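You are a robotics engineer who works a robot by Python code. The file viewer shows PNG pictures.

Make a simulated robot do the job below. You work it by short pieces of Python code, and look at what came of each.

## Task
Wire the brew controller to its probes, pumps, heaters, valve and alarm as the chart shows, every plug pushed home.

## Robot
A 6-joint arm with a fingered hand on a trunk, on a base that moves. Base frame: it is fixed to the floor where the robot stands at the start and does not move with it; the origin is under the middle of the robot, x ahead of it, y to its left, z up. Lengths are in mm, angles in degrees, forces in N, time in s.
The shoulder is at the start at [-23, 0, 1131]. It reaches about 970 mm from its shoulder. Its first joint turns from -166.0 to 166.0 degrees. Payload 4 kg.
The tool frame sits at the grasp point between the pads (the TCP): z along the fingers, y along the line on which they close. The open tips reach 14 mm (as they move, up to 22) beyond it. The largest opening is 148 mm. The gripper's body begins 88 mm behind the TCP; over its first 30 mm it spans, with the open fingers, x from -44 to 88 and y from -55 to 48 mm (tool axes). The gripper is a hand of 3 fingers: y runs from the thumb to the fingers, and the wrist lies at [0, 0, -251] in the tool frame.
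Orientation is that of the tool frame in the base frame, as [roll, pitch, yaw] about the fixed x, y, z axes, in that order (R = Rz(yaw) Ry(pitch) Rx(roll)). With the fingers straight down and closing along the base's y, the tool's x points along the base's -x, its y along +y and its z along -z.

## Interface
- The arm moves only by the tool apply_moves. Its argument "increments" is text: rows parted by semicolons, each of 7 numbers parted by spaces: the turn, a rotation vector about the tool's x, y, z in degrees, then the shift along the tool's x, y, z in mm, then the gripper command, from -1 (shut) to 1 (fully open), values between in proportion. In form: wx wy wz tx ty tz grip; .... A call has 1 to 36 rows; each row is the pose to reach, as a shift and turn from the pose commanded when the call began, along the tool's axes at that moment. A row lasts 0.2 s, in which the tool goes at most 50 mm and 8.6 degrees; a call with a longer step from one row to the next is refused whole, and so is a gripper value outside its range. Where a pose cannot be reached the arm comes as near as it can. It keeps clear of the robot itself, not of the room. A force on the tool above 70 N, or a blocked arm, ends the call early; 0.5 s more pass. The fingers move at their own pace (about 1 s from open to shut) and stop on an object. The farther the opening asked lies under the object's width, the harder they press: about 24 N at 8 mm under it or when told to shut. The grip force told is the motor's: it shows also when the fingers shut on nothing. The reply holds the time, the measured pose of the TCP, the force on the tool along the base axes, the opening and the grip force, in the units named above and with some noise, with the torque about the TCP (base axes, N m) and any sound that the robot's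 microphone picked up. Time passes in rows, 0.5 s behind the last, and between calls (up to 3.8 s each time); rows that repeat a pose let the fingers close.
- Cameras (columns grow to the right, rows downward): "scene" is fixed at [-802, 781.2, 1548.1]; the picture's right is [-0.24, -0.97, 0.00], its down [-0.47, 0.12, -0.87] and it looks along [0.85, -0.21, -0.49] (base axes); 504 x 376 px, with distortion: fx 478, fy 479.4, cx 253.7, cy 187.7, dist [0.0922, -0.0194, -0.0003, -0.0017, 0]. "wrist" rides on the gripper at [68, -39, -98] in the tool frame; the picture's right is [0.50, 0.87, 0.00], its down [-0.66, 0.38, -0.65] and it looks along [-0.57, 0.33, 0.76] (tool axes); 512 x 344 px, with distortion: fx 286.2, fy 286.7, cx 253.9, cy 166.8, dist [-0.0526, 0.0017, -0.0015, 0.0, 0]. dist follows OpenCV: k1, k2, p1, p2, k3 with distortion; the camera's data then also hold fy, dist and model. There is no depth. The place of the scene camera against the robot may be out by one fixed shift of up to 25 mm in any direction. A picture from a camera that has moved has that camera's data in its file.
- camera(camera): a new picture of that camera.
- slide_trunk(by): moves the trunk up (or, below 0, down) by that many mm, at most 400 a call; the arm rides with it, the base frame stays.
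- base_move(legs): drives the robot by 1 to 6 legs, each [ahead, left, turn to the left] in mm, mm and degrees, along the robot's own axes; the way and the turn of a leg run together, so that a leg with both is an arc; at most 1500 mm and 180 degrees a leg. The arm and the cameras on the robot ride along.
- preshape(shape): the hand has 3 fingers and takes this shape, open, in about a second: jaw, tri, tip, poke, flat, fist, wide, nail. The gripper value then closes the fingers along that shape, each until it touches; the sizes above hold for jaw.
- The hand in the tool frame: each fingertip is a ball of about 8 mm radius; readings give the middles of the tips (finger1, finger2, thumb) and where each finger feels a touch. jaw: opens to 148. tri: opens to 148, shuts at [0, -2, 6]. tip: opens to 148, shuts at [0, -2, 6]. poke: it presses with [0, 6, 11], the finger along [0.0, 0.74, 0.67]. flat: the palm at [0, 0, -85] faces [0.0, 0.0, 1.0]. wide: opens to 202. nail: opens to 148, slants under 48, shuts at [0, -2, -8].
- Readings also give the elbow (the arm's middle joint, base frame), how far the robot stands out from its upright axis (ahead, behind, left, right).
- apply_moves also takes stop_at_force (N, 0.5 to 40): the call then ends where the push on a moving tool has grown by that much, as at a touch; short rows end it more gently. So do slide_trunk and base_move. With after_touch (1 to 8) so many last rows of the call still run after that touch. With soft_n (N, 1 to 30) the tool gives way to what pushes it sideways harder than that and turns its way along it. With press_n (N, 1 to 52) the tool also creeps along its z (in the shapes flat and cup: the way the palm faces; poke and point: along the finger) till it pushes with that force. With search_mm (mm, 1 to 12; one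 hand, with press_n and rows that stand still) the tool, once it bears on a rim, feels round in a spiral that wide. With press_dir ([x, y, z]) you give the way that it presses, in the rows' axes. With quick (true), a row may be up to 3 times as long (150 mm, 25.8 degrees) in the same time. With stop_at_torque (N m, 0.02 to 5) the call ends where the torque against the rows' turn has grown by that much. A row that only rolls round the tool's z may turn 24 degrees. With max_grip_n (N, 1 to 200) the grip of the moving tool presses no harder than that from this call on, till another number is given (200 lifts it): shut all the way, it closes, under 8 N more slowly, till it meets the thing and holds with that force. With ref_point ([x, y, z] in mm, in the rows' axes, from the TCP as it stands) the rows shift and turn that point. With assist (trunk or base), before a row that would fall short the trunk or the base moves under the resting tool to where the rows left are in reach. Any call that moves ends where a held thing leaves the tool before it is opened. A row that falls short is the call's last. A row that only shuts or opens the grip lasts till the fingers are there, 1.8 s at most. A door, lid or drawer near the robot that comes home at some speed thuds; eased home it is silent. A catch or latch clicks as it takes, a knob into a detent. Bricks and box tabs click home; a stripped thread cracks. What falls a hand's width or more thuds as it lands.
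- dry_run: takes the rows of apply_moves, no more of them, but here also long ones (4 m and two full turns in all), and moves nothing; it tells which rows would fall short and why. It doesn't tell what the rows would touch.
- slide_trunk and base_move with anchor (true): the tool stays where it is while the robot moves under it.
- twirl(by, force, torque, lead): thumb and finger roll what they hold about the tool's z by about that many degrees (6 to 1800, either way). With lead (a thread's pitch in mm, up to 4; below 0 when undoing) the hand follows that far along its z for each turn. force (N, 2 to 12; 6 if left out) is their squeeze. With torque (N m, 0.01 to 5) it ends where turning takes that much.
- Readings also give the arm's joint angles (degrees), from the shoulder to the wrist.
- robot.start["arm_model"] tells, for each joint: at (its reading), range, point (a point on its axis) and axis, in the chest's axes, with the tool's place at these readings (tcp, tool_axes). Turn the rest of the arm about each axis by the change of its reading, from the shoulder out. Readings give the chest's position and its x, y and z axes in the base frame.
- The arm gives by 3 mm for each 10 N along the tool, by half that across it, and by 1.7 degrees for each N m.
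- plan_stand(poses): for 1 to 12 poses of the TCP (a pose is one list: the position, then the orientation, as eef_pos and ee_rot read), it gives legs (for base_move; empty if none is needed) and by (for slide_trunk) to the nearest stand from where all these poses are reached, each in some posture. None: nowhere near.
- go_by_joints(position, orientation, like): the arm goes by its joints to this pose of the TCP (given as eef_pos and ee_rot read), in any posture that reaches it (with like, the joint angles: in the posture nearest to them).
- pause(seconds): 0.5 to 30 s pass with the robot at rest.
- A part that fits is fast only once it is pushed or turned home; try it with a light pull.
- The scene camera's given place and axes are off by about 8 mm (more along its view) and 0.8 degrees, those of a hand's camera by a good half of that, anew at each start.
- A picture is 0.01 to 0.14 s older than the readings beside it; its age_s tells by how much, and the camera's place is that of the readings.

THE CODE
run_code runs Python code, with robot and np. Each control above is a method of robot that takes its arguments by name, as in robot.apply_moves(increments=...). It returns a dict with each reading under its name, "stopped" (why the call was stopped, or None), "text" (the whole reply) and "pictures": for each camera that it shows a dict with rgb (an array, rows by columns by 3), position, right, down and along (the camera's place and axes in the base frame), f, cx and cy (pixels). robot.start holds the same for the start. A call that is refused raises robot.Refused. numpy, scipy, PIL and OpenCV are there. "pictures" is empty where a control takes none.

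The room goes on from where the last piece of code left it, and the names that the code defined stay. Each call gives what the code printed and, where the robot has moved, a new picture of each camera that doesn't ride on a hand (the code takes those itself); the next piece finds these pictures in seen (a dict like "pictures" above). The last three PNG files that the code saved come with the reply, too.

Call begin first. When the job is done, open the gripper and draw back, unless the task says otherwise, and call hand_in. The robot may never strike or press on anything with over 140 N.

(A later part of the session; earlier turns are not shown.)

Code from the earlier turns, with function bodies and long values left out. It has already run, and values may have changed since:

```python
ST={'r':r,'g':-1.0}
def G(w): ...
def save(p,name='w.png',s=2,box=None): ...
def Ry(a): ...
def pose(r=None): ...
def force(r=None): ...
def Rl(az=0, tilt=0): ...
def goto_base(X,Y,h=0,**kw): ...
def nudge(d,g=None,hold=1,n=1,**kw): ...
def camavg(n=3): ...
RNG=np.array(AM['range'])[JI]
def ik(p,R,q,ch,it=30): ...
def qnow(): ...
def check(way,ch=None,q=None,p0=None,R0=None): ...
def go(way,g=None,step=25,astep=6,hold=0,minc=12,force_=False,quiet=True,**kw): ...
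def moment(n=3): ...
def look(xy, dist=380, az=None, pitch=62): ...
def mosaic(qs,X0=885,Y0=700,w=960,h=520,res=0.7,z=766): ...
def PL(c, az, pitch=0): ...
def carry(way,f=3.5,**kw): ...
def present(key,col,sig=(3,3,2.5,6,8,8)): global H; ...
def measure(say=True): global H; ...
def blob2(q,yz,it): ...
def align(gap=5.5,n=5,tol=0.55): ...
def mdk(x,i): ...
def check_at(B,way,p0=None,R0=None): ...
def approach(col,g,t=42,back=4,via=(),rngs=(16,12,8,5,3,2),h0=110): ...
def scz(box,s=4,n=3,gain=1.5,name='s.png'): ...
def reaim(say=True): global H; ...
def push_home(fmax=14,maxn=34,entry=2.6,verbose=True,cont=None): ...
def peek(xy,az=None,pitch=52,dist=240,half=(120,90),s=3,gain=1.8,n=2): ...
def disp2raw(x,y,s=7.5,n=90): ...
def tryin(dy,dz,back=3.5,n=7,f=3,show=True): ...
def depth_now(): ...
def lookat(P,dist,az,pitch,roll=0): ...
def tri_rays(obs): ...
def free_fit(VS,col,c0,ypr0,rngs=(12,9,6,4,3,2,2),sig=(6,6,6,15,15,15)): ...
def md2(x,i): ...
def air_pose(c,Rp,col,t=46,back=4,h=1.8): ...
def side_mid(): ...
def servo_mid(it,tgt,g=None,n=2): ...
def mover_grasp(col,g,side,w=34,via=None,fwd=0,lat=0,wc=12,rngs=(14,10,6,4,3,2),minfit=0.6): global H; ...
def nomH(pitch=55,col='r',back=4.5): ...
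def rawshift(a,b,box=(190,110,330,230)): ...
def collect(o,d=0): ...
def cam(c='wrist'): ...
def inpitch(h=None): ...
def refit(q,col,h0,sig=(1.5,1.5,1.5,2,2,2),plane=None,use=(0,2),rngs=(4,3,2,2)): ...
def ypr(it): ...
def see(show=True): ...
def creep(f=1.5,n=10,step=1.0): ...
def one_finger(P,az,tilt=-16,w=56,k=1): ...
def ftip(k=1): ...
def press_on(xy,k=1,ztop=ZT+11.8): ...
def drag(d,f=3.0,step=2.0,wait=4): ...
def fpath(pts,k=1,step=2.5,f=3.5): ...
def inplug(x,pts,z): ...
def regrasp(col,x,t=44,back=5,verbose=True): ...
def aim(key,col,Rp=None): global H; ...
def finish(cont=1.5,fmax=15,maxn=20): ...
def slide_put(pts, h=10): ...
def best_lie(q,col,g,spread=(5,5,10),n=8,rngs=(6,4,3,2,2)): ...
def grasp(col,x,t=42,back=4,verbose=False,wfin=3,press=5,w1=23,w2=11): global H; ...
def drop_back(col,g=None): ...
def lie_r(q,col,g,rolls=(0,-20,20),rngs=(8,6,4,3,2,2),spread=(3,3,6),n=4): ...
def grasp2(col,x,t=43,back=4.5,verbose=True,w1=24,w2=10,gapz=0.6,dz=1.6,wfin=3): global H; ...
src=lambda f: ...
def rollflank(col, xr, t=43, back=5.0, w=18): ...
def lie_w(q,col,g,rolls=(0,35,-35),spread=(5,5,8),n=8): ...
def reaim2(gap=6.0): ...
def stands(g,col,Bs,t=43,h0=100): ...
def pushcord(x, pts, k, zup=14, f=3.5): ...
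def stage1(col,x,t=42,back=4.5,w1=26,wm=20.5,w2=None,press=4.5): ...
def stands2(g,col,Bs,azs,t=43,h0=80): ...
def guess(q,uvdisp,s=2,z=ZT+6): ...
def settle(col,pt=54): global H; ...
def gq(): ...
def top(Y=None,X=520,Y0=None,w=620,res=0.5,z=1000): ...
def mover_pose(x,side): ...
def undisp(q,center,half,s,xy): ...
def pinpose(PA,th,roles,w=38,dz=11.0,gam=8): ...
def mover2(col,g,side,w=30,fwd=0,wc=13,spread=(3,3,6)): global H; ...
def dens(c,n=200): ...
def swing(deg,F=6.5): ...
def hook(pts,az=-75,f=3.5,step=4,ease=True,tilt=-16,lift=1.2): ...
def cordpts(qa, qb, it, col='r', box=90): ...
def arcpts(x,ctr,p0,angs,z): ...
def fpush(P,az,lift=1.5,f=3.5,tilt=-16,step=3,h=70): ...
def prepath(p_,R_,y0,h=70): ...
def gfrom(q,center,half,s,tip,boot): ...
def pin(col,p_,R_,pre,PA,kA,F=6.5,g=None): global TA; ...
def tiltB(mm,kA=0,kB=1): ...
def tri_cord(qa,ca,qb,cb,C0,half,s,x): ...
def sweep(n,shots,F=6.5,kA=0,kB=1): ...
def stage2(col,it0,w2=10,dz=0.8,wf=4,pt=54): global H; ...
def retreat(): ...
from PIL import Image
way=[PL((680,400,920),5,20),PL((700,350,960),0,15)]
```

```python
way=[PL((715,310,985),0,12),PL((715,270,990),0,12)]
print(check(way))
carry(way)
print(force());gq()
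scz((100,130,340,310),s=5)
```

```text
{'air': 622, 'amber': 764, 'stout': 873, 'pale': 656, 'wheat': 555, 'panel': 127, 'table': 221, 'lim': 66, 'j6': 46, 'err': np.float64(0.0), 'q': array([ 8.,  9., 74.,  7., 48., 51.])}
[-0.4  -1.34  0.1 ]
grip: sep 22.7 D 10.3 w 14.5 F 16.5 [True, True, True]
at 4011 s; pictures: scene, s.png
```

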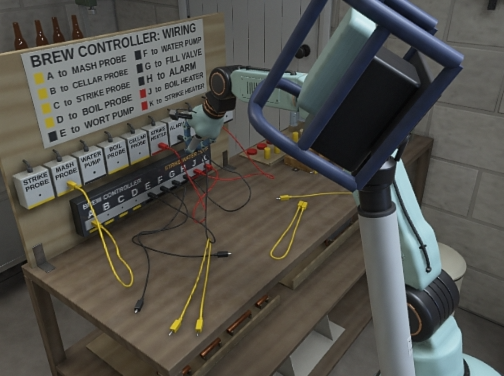

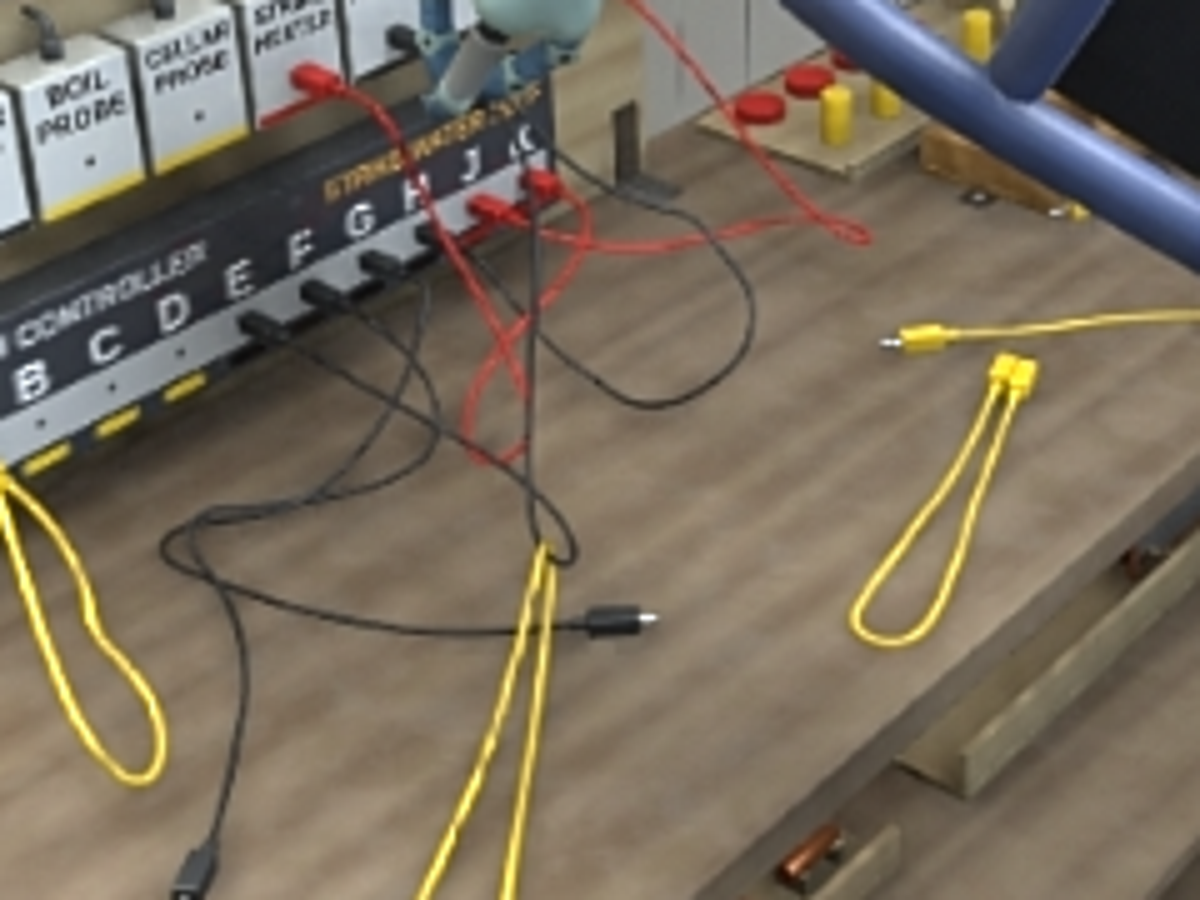

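```python
goto_base(70,290,anchor=True)
way=[PL((715,220,990),0,10),PL((725,180,990),0,8)]
print(check(way))
carry(way)
print(force());gq()
scz((100,130,340,310),s=5)
```

```text
base [ 69.44 289.2    0.25]
{'air': 534, 'amber': 677, 'stout': 784, 'pale': 569, 'wheat': 470, 'panel': 121, 'table': 235, 'lim': 67, 'j6': 42, 'err': np.float64(0.0), 'q': array([15.,  7., 78., 16., 43., 40.])}
[ 0.22 -0.04  0.  ]
grip: sep 22.5 D 10.4 w 14.6 F 17.1 [True, True, True]
at 4018 s; pictures: scene, s.png
```

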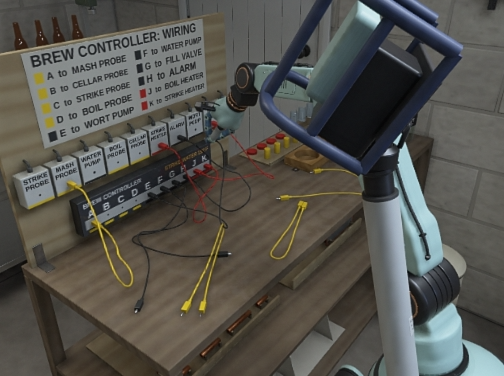

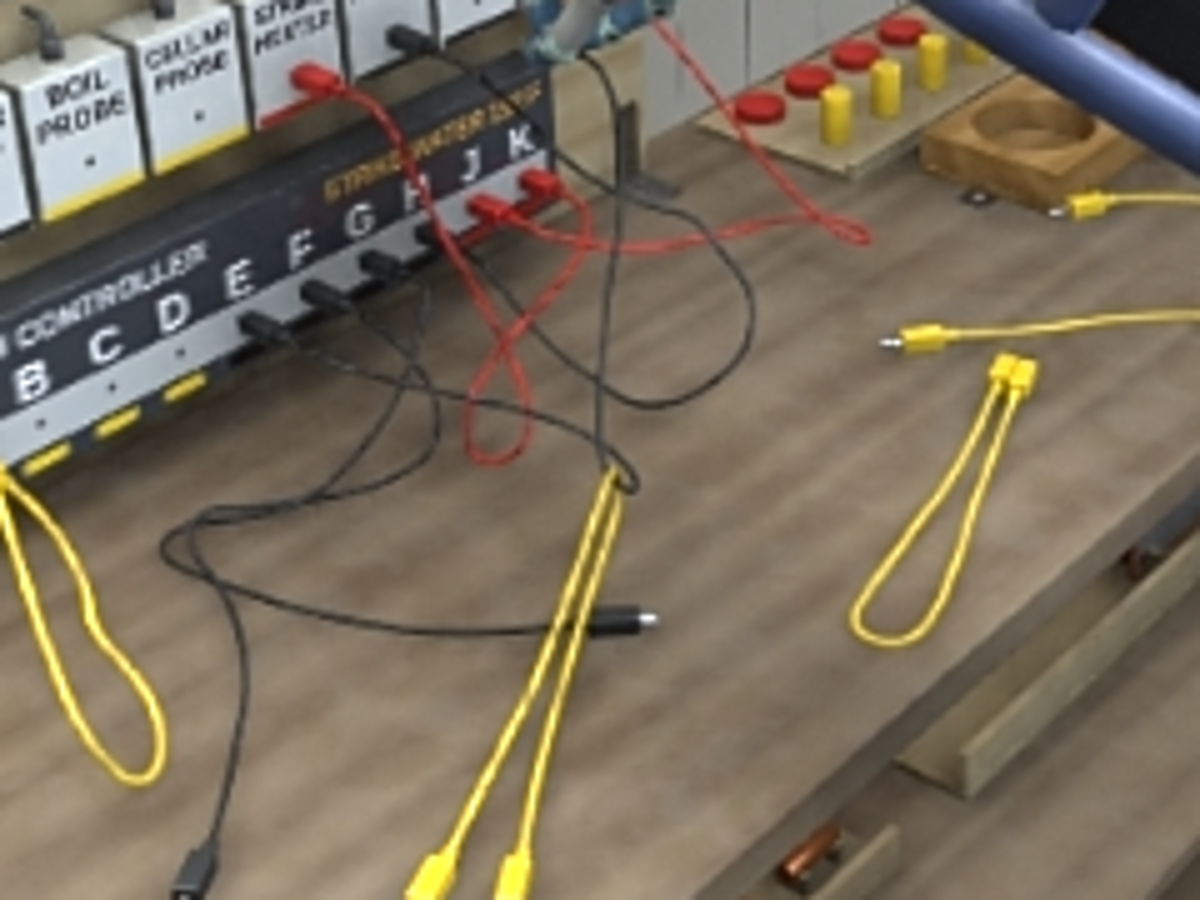

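```python
scz((195,200,250,260),s=18,n=10,gain=1.6)
```

```text
at 4018 s; pictures: s.png
```

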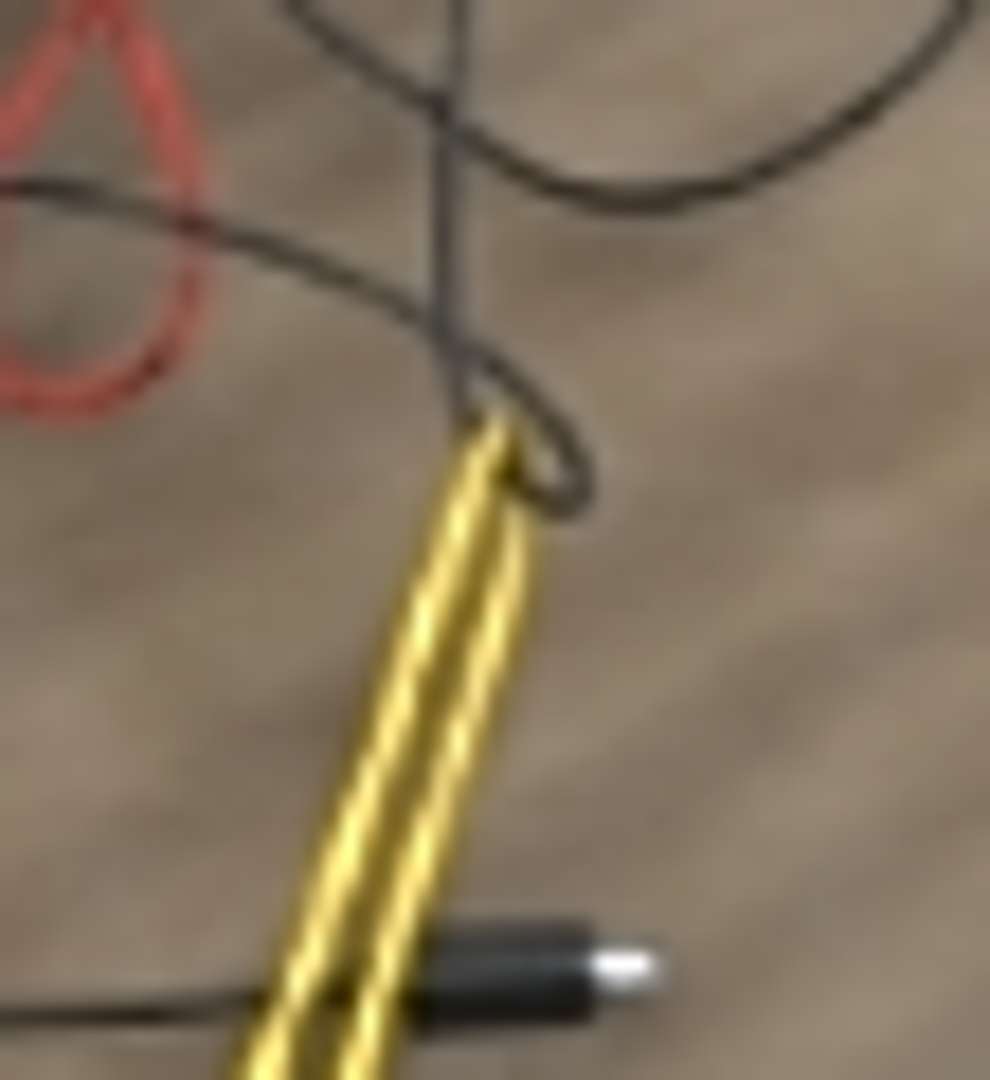

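```python
way=[PL((735,130,985),0,5),PL((780,111,975),0,0)]
print(check(way))
carry(way)
print(force());gq()
a=aim('WORT PUMP','k');save(a,s=1.3)
```

```text
{'air': 463, 'amber': 603, 'stout': 711, 'pale': 505, 'wheat': 409, 'panel': 72, 'table': 214, 'lim': 69, 'j6': 35, 'err': np.float64(0.0), 'q': array([22., 16., 72., 32., 36., 24.])}
[ 0.08 -0.06 -0.3 ]
grip: sep 23.1 D 9.7 w 14.5 F 17.2 [True, True, True]
refit [-0.9  0.2 -0.6  0.3 -1.3 -2.1] 1.0 pitch 46.6
hole [111.99 965.94] map [111.14 964.94]
hole [112.12 965.22] tip->hole [7.84 0.91 0.29]
hole [112.15 965.17] tip->hole [ 6.51 -1.14 -0.7 ]
hole [111.3  965.86] tip->hole [ 6.95 -0.24 -0.21]
at 4031 s; pictures: scene, w.png
```

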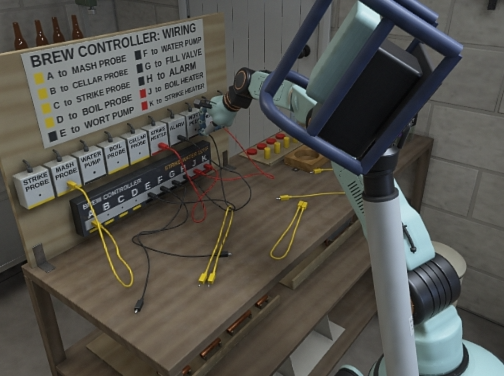

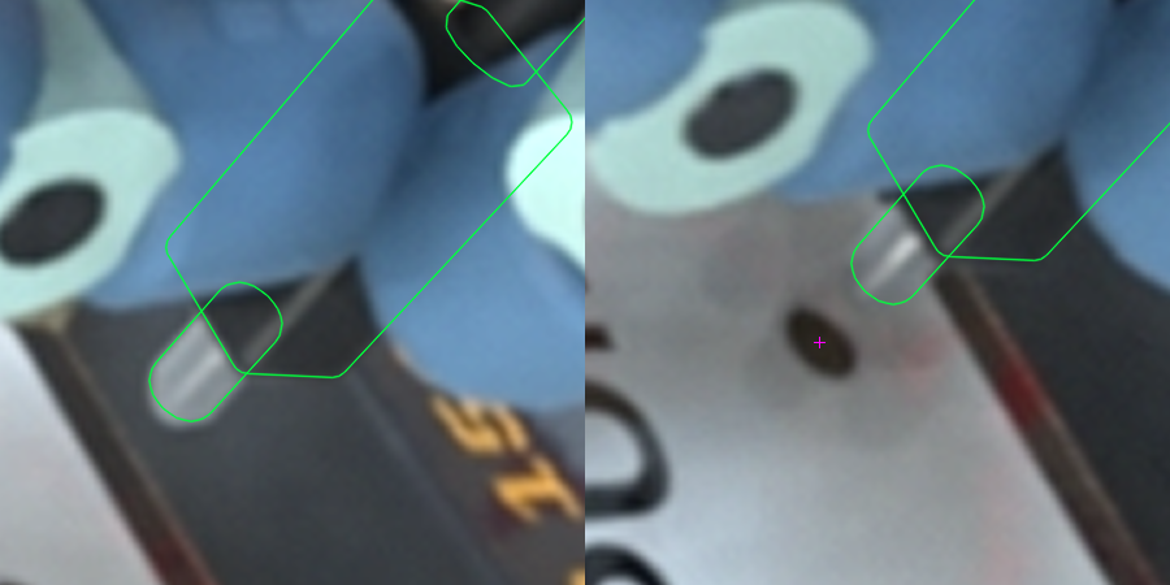

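```python
b_=creep(n=12);save(b_,s=1.5)
```

```text
steps 9 F [-2.36 -0.14 -0.62] model tip [853.23 110.99 966.23]
at 4047 s; pictures: scene, w.png
```

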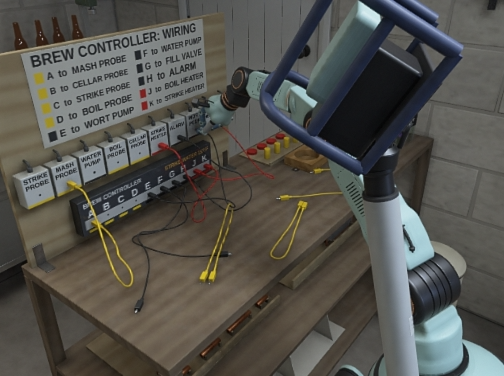

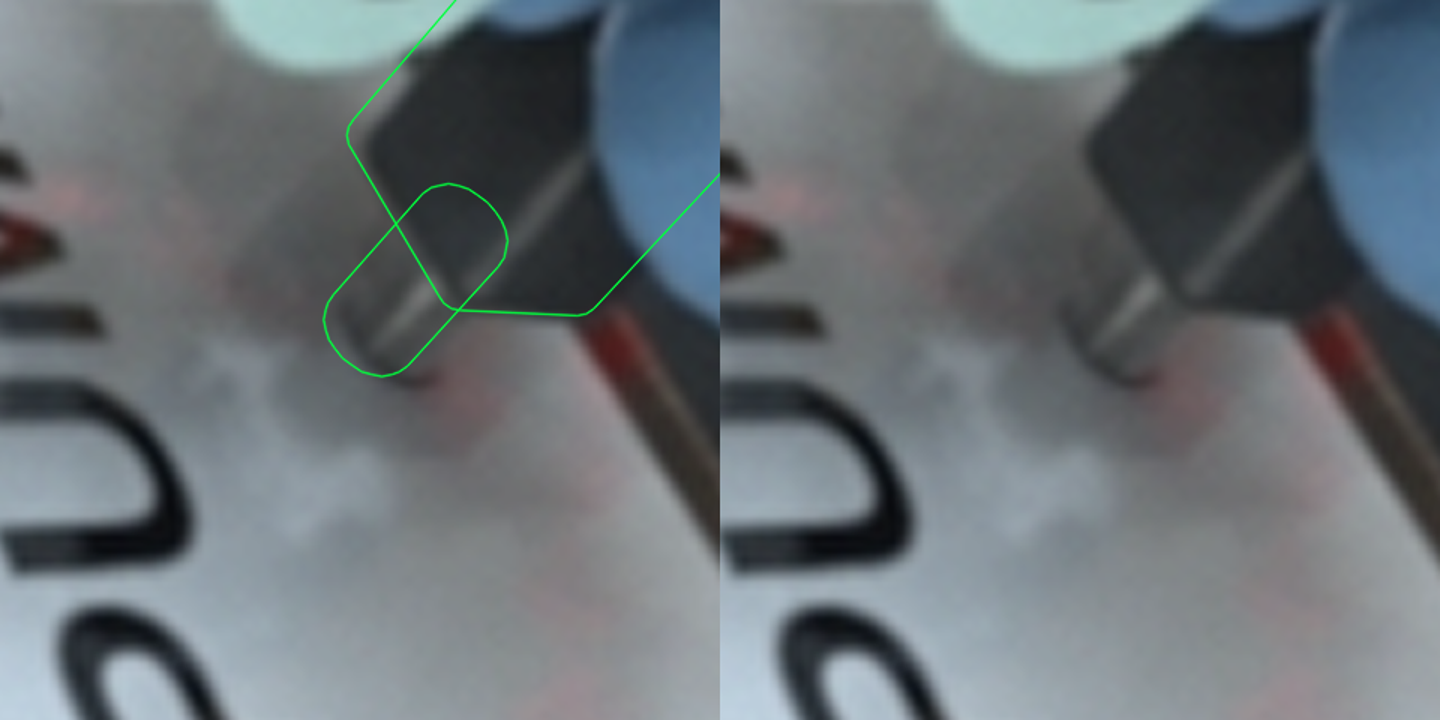

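```python
finish(2.0,fmax=14)
```

```text
2.6 F[-3.7 -1.  -0.6] M[ -5. -36.] 
 2.6 F[-5.5 -1.8 -2.2] M[-29.  -1.] 
 2.8 F[-7.9 -1.6 -1.4] M[-19. -36.] 
 3.9 F[-8.5 -1.6 -1.2] M[-14. -44.] 
 4.3 F[-10.8  -1.5  -0.6] M[ -9. -85.] 
 4.2 F[-12.   -3.3  -1. ] M[-20. -33.]  gap 5.5 (0.71)
 4.7 F[-13.1  -2.6  -0.1] M[-21. -34.]  gap 5.1 (0.83)
 5.8 F[-12.6  -2.8   0.1] M[ 16. -31.]  gap 4.6 (0.84)
 6.2 F[-12.3  -4.1   0.4] M[ 0. -9.]  gap 5.8 (0.88)
 8.7 F[-12.2  -2.9   0.9] M[ 37. -12.]  gap 4.6 (0.93)
 8.8 F[-11.9  -1.7  -0.2] M[ 15. -48.]  gap 4.7 (0.79)
11.5 F[-8.3 -1.4  0.8] M[  1. -28.] 
11.5 F[-8.2 -2.   1.4] M[ 20. -60.] 
12.9 F[-1.3  1.7  2. ] M[  7. -50.] 
15.6 F[-3.1  2.9  3.6] M[-14. -18.] 
15.4 F[-0.9  0.9  7.2] M[28. 14.] 
13.6 F[-17.1   3.   -0.9] M[-667.   71.]  gap 0.7 (0.34)
11.3 F[-25.3   5.7  -2.5] M[-999.   93.]  gap 1.3 (0.18)
gap 1.4058852649960727 0.13 [ 8.  -4.9 11. ] [-25.87   5.8   -2.94]
NOT RELEASED
at 4079 s; pictures: scene, w.png
```

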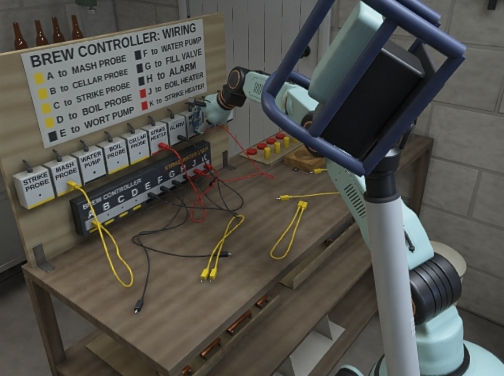

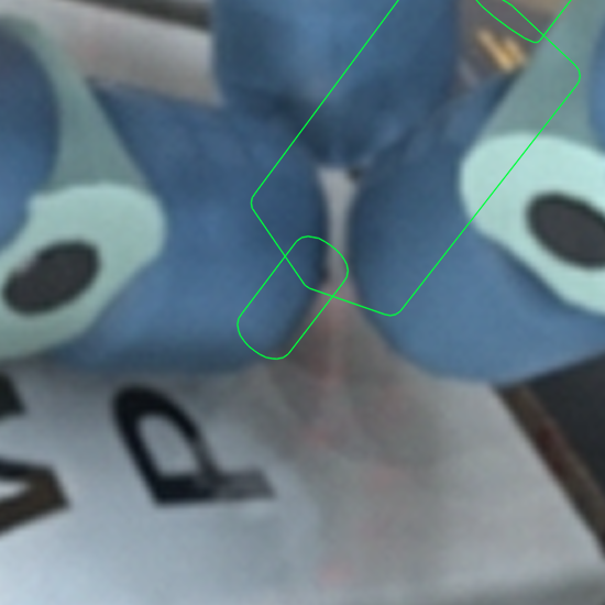

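```python
nudge([-12,0,0],hold=1);print(force())
nudge([-25,0,10],hold=1)
G(60)
q=camavg(2)
Image.fromarray(q['rgb'].astype(np.uint8)).resize((1024,688)).save('w.png')
scz((100,100,340,310),s=5)
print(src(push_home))
```

```text
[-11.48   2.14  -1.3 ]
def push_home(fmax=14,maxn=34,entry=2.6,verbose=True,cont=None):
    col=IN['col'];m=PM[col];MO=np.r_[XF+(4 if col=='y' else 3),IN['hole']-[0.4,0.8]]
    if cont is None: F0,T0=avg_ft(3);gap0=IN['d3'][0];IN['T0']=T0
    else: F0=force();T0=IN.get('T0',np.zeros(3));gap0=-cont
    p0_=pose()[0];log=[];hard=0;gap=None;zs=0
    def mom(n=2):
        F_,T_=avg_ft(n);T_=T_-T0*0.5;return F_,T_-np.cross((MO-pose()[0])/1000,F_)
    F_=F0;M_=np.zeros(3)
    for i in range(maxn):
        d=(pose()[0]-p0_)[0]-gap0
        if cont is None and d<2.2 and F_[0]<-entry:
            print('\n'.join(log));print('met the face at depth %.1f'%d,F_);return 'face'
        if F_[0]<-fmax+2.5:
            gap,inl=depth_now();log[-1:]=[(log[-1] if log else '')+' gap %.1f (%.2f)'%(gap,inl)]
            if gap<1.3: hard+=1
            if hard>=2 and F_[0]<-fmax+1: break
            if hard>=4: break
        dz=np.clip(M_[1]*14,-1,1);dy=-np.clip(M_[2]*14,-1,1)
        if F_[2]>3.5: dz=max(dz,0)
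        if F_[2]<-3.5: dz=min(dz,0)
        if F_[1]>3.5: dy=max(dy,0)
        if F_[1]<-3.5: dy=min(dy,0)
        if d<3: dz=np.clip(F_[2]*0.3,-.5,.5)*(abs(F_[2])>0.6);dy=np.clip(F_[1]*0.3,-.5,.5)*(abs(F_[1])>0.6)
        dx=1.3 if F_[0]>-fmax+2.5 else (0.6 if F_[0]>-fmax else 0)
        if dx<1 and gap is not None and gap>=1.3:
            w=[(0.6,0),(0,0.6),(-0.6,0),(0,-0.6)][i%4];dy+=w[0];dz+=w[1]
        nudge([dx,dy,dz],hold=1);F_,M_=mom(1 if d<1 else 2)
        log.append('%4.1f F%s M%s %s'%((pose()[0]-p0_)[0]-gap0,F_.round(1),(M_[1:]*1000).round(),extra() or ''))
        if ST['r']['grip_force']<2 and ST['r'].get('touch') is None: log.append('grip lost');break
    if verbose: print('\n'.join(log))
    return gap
at 4080 s; pictures: scene, w.png, s.png
```

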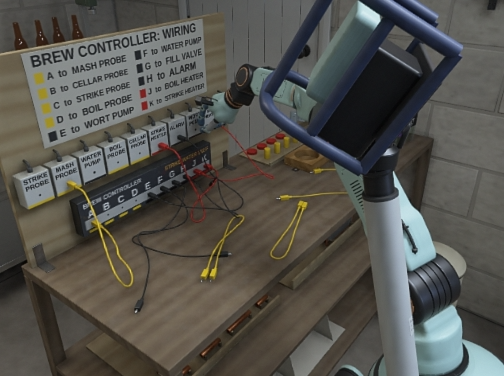

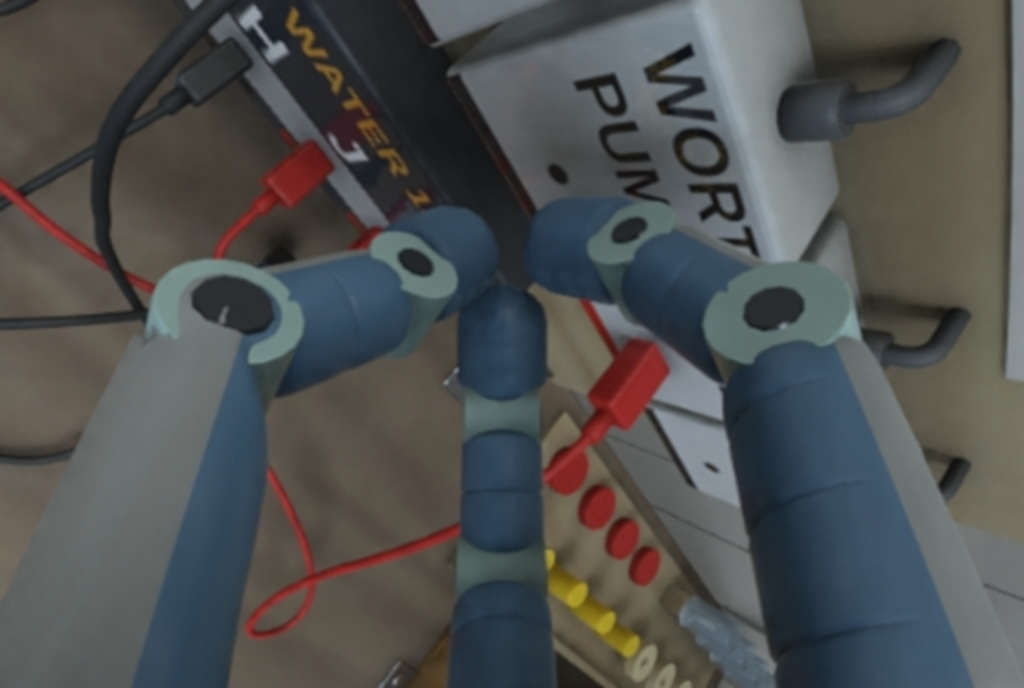

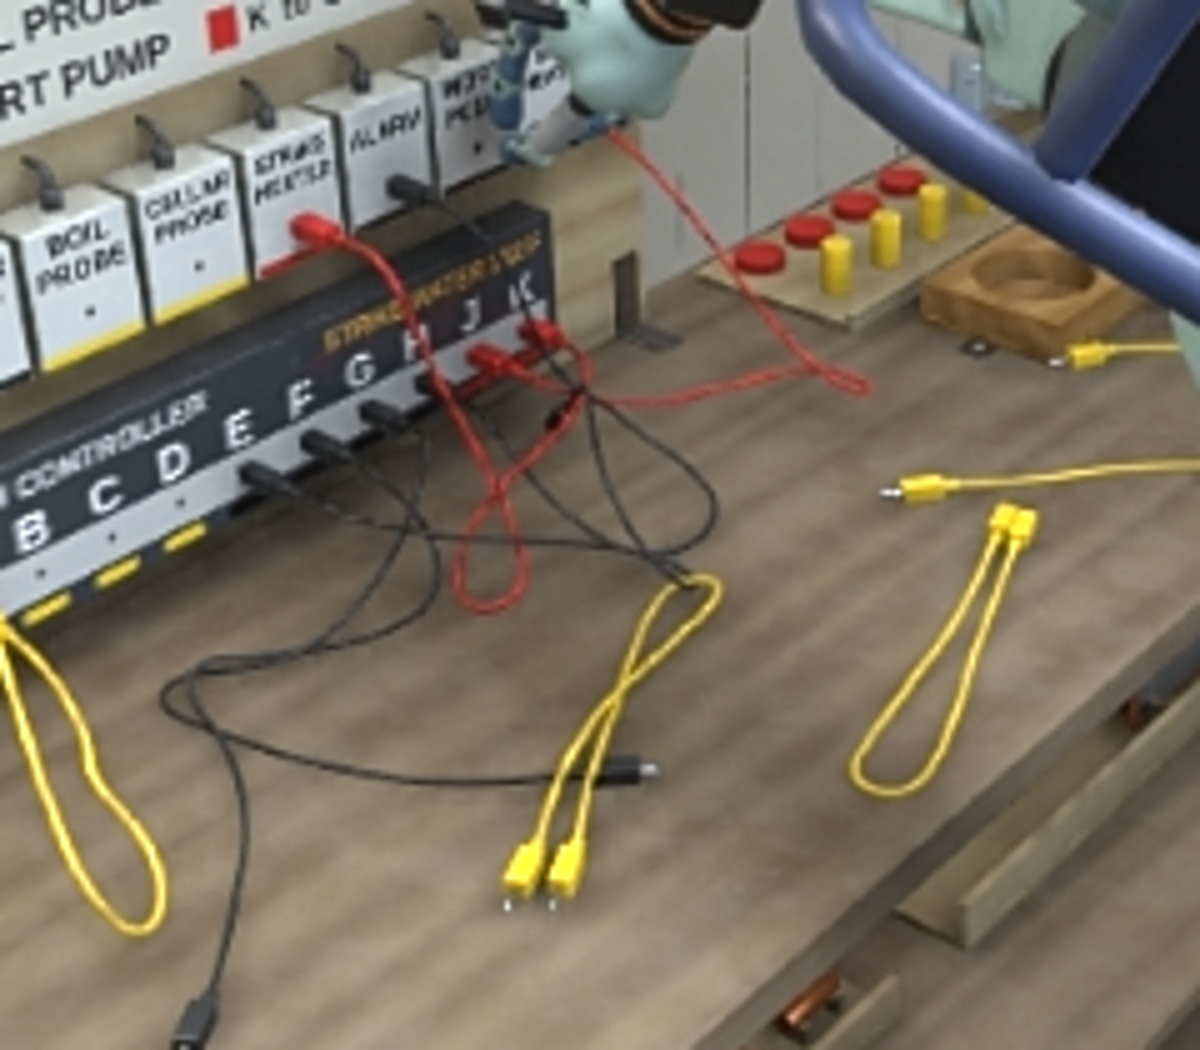

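```python
retreat()
q=top(160,X=580)
Image.fromarray(q['rgb'].astype(np.uint8)).resize((1024,688)).save('w.png')
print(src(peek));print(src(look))
```

```text
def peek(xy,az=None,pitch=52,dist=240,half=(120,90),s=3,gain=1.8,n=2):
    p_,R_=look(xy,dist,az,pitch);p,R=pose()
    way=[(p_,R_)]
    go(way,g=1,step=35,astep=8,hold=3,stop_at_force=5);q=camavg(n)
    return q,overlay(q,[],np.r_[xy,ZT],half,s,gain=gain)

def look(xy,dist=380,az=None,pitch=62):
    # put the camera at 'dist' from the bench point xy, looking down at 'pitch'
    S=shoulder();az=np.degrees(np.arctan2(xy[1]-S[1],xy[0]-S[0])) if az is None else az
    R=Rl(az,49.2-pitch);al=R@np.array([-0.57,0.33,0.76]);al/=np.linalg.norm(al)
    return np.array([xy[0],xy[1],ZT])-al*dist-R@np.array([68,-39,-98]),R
at 4088 s; pictures: scene, o.png, w.png
```

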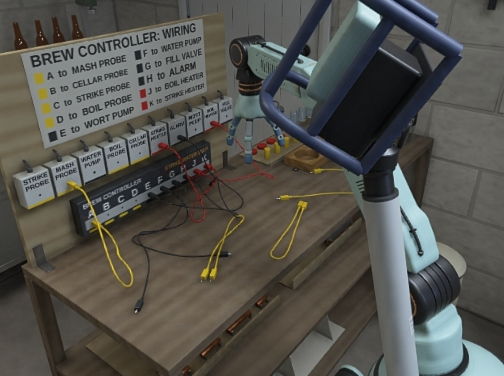

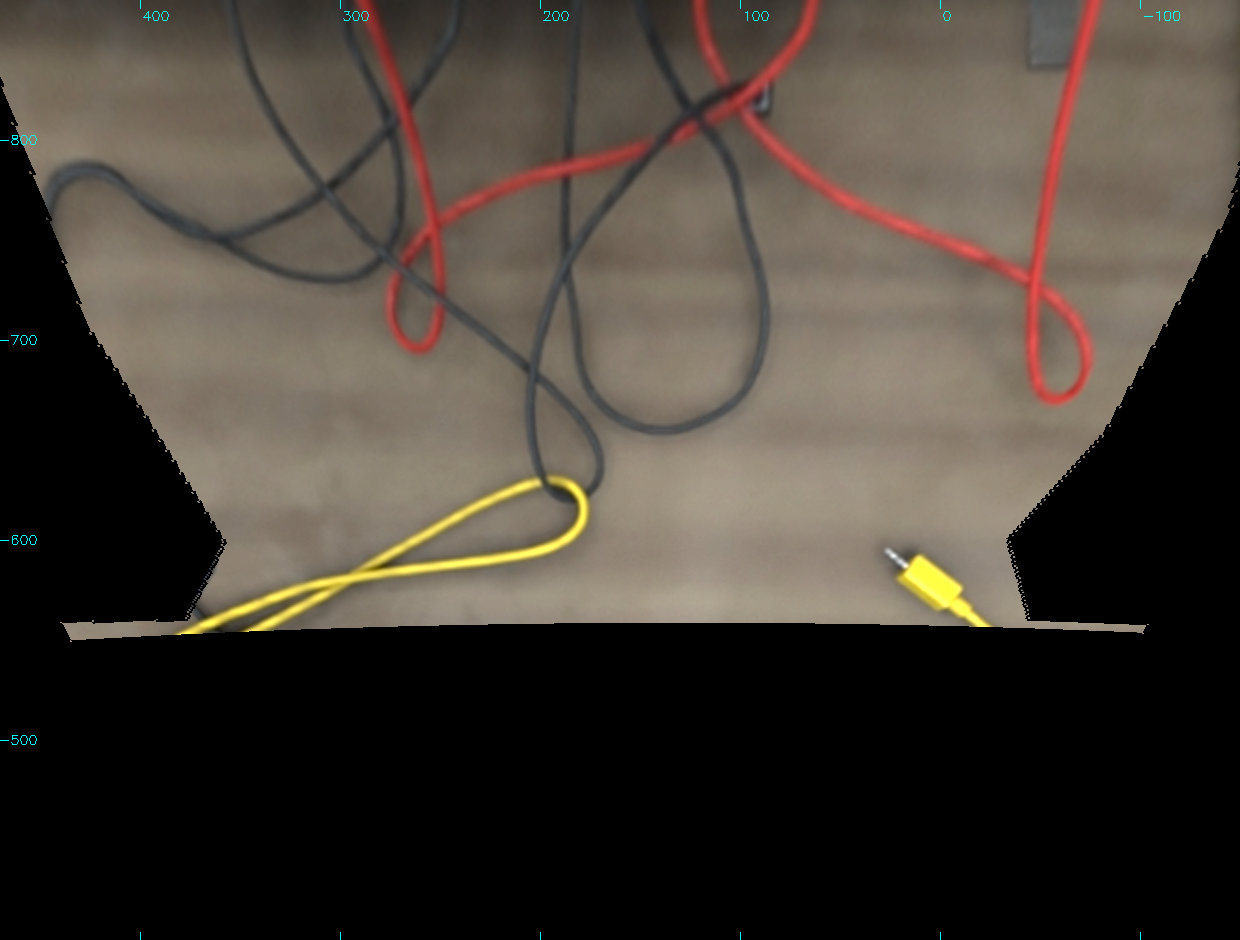

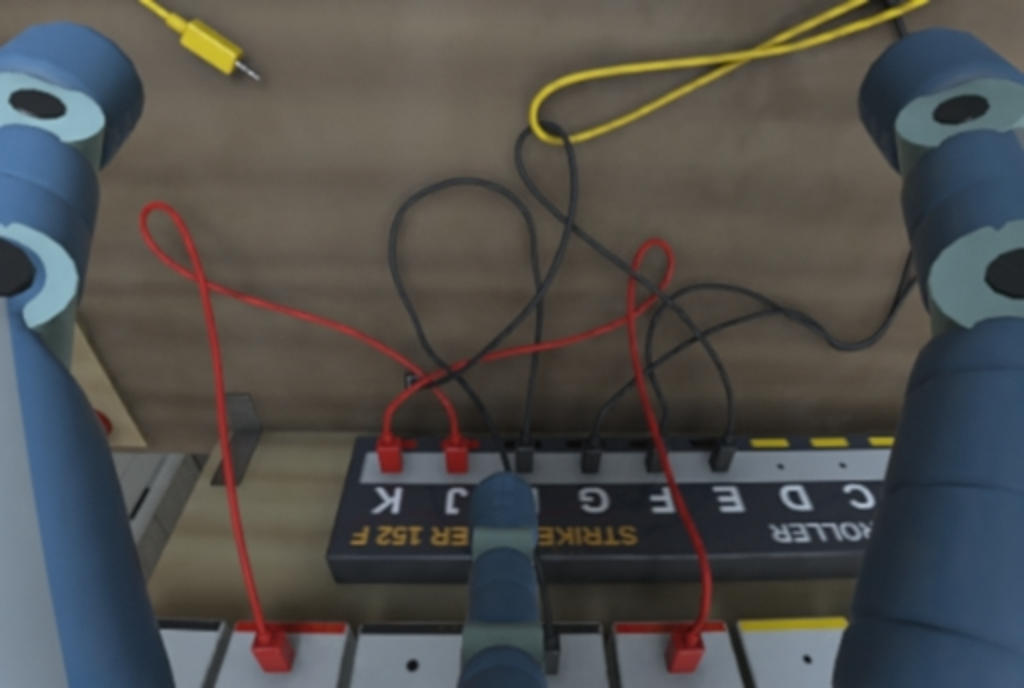

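```python
ims=[];QS=[]
for az,pit,dist in ((20,45,260),(-15,45,260)):
    try:
        q,a=peek((810,100),az=az,pitch=pit,dist=dist,half=(70,60),s=5,gain=2.0,n=3);ims.append(a);QS.append(q)
    except Exception as e: print(e)
save(np.hstack(ims))
```

```text
({'air': 436, 'amber': 557, 'stout': 671, 'pale': 446, 'wheat': 344, 'panel': 86, 'table': 68, 'lim': -19, 'j6': 105, 'err': np.float64(0.3), 'q': array([ 16.,  66., -17.,   4., 113., -58.])}, 'every row is in reach')
at 4098 s; pictures: scene, w.png
```

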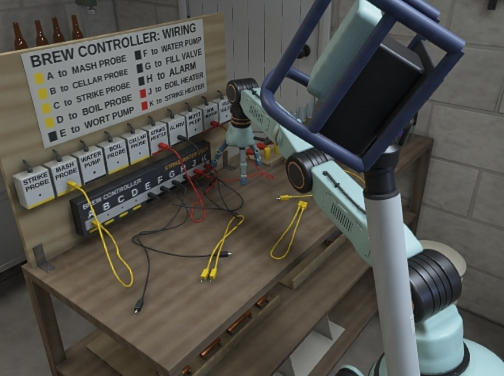

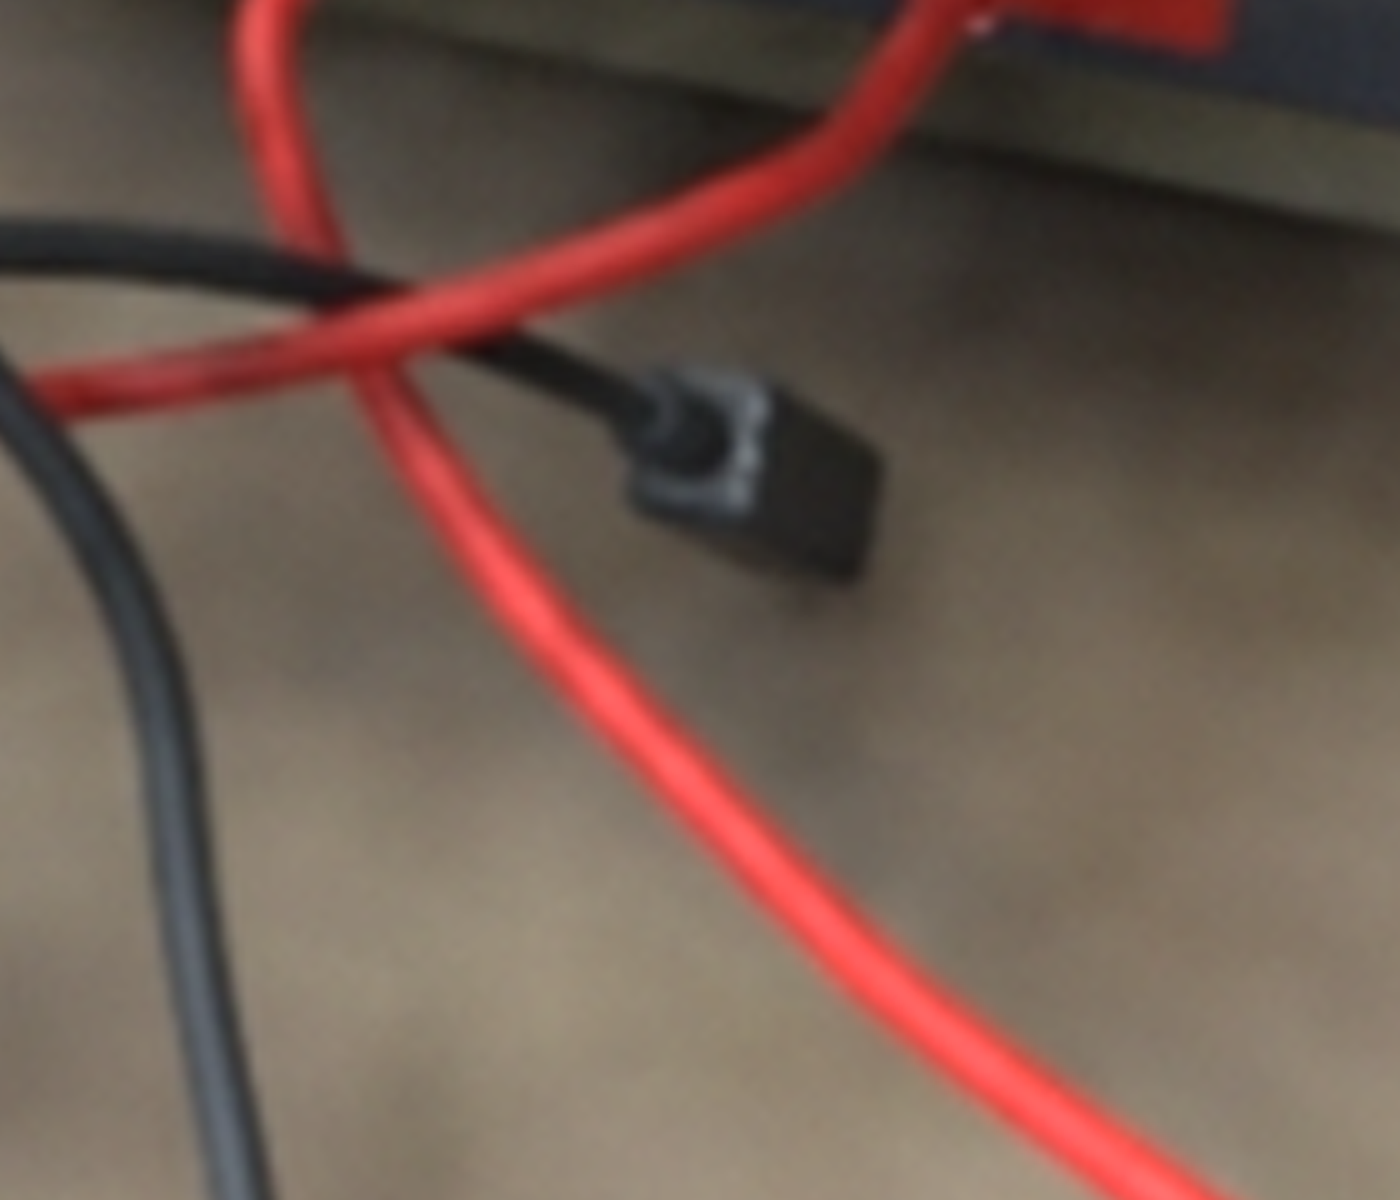

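```python
q=QS[0];print(pose(),q['position'])
save(np.clip(q['rgb'][::-1,::-1]*1.7,0,255).astype(np.uint8),'w.png',3)
scz((170,150,260,240),s=12,n=8,gain=1.7)
```

```text
(array([716.07,  65.83, 851.3 ]), array([[-0.98,  0.18,  0.06],
       [ 0.18,  0.98,  0.03],
       [-0.06,  0.04, -1.  ]])) [640.5   39.22 939.54]
at 4098 s; pictures: w.png, s.png
```

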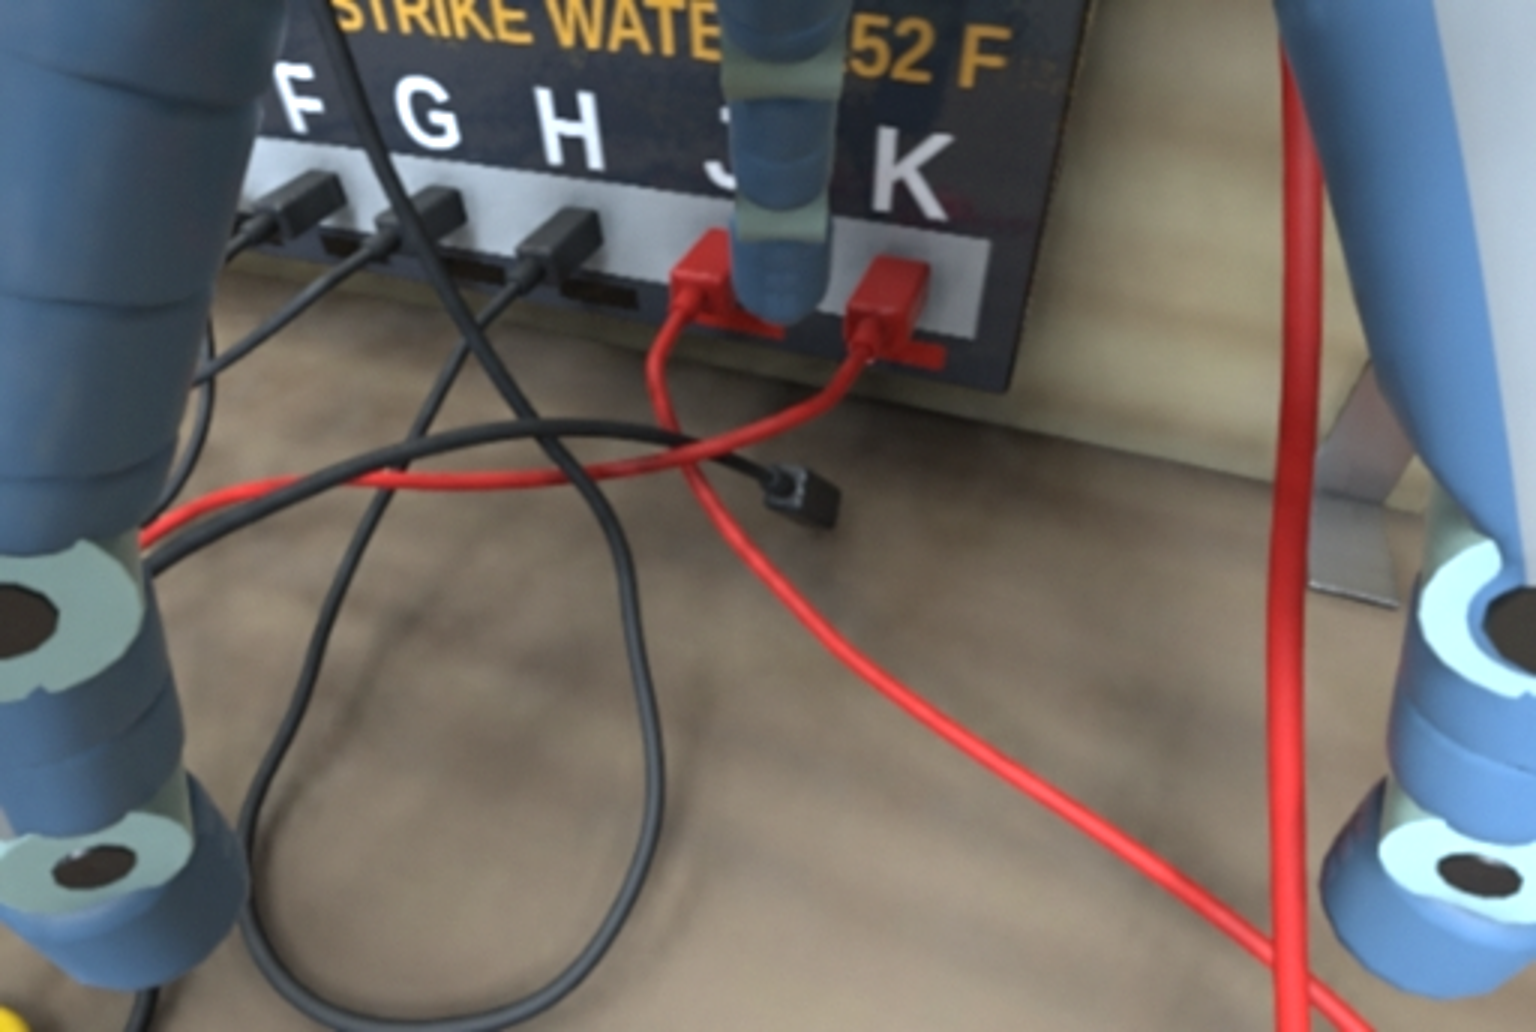

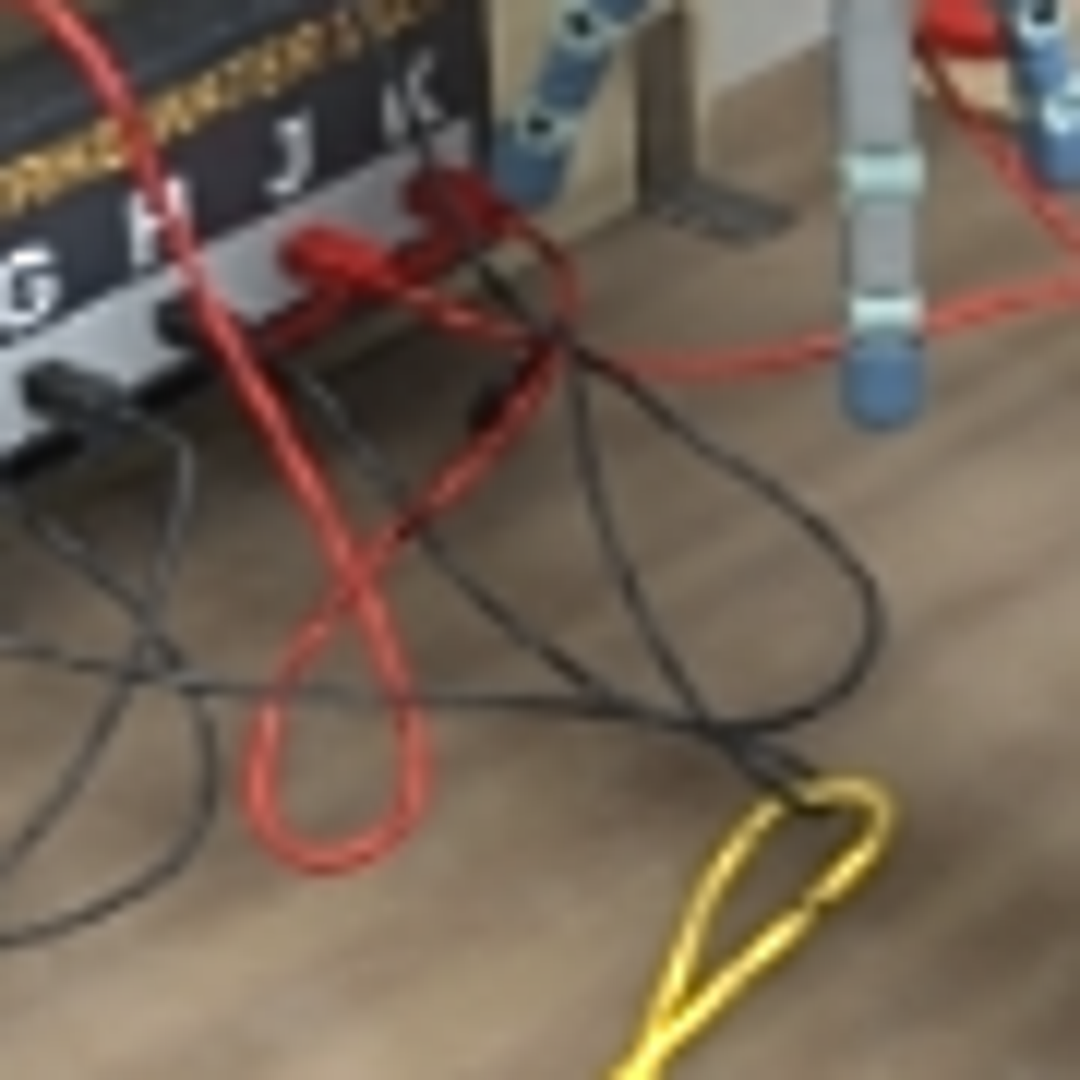

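```python
p,R=pose()
go([(p+[-60,10,100],R)],step=25)
go([((530,190,900),Rl(0,-3))],g=1,step=35,hold=3);q=camavg(3)
save(mosaic([q],X0=800,Y0=340,w=300,h=260,res=0.25),'o.png',1)
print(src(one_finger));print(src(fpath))
```

```text
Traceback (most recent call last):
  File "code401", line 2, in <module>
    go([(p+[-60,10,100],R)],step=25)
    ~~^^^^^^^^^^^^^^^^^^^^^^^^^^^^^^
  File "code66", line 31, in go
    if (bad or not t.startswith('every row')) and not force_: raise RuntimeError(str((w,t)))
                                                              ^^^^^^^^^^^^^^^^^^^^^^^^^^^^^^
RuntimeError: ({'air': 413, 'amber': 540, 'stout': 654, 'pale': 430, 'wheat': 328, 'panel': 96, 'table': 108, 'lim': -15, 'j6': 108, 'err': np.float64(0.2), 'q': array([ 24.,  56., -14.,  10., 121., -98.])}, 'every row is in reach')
at 4098 s; pictures: scene
```

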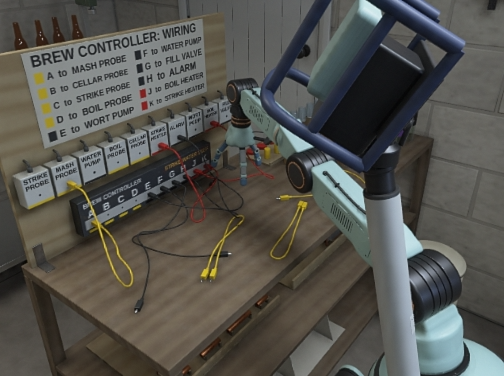

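```python
print(qnow(),RNG.T);print(ST['r'].get('elbow'));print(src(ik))
p,R=pose()
for d,tl in (([0,0,60],0),([0,0,100],-20),([-30,0,100],-30),([20,0,100],0)):
    R2=Ry(tl)@R
    print(d,tl,check([(p+d,R2)]))
```

```text
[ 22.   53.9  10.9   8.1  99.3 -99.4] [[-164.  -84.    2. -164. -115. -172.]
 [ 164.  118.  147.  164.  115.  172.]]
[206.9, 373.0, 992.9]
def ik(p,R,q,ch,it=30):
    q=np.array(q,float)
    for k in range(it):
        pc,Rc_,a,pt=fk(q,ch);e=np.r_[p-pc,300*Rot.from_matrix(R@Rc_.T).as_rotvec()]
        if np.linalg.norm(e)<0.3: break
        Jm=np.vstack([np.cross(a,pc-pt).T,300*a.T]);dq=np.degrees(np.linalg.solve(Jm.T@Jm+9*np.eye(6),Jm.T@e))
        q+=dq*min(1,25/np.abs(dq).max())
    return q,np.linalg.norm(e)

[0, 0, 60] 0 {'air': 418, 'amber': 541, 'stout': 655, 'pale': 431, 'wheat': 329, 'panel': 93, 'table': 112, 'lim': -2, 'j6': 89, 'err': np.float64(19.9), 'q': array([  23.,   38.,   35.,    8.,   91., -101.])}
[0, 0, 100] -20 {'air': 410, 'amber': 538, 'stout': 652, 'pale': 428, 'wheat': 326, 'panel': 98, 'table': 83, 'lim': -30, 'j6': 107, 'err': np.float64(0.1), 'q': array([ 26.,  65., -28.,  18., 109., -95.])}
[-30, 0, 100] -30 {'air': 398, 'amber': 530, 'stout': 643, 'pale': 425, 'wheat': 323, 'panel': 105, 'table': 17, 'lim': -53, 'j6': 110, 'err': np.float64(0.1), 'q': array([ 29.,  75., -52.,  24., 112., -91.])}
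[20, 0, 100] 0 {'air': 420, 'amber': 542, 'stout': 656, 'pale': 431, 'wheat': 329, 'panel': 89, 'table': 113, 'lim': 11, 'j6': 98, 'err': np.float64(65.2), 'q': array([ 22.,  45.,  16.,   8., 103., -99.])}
at 4098 s; pictures: none, as the robot has not moved
```

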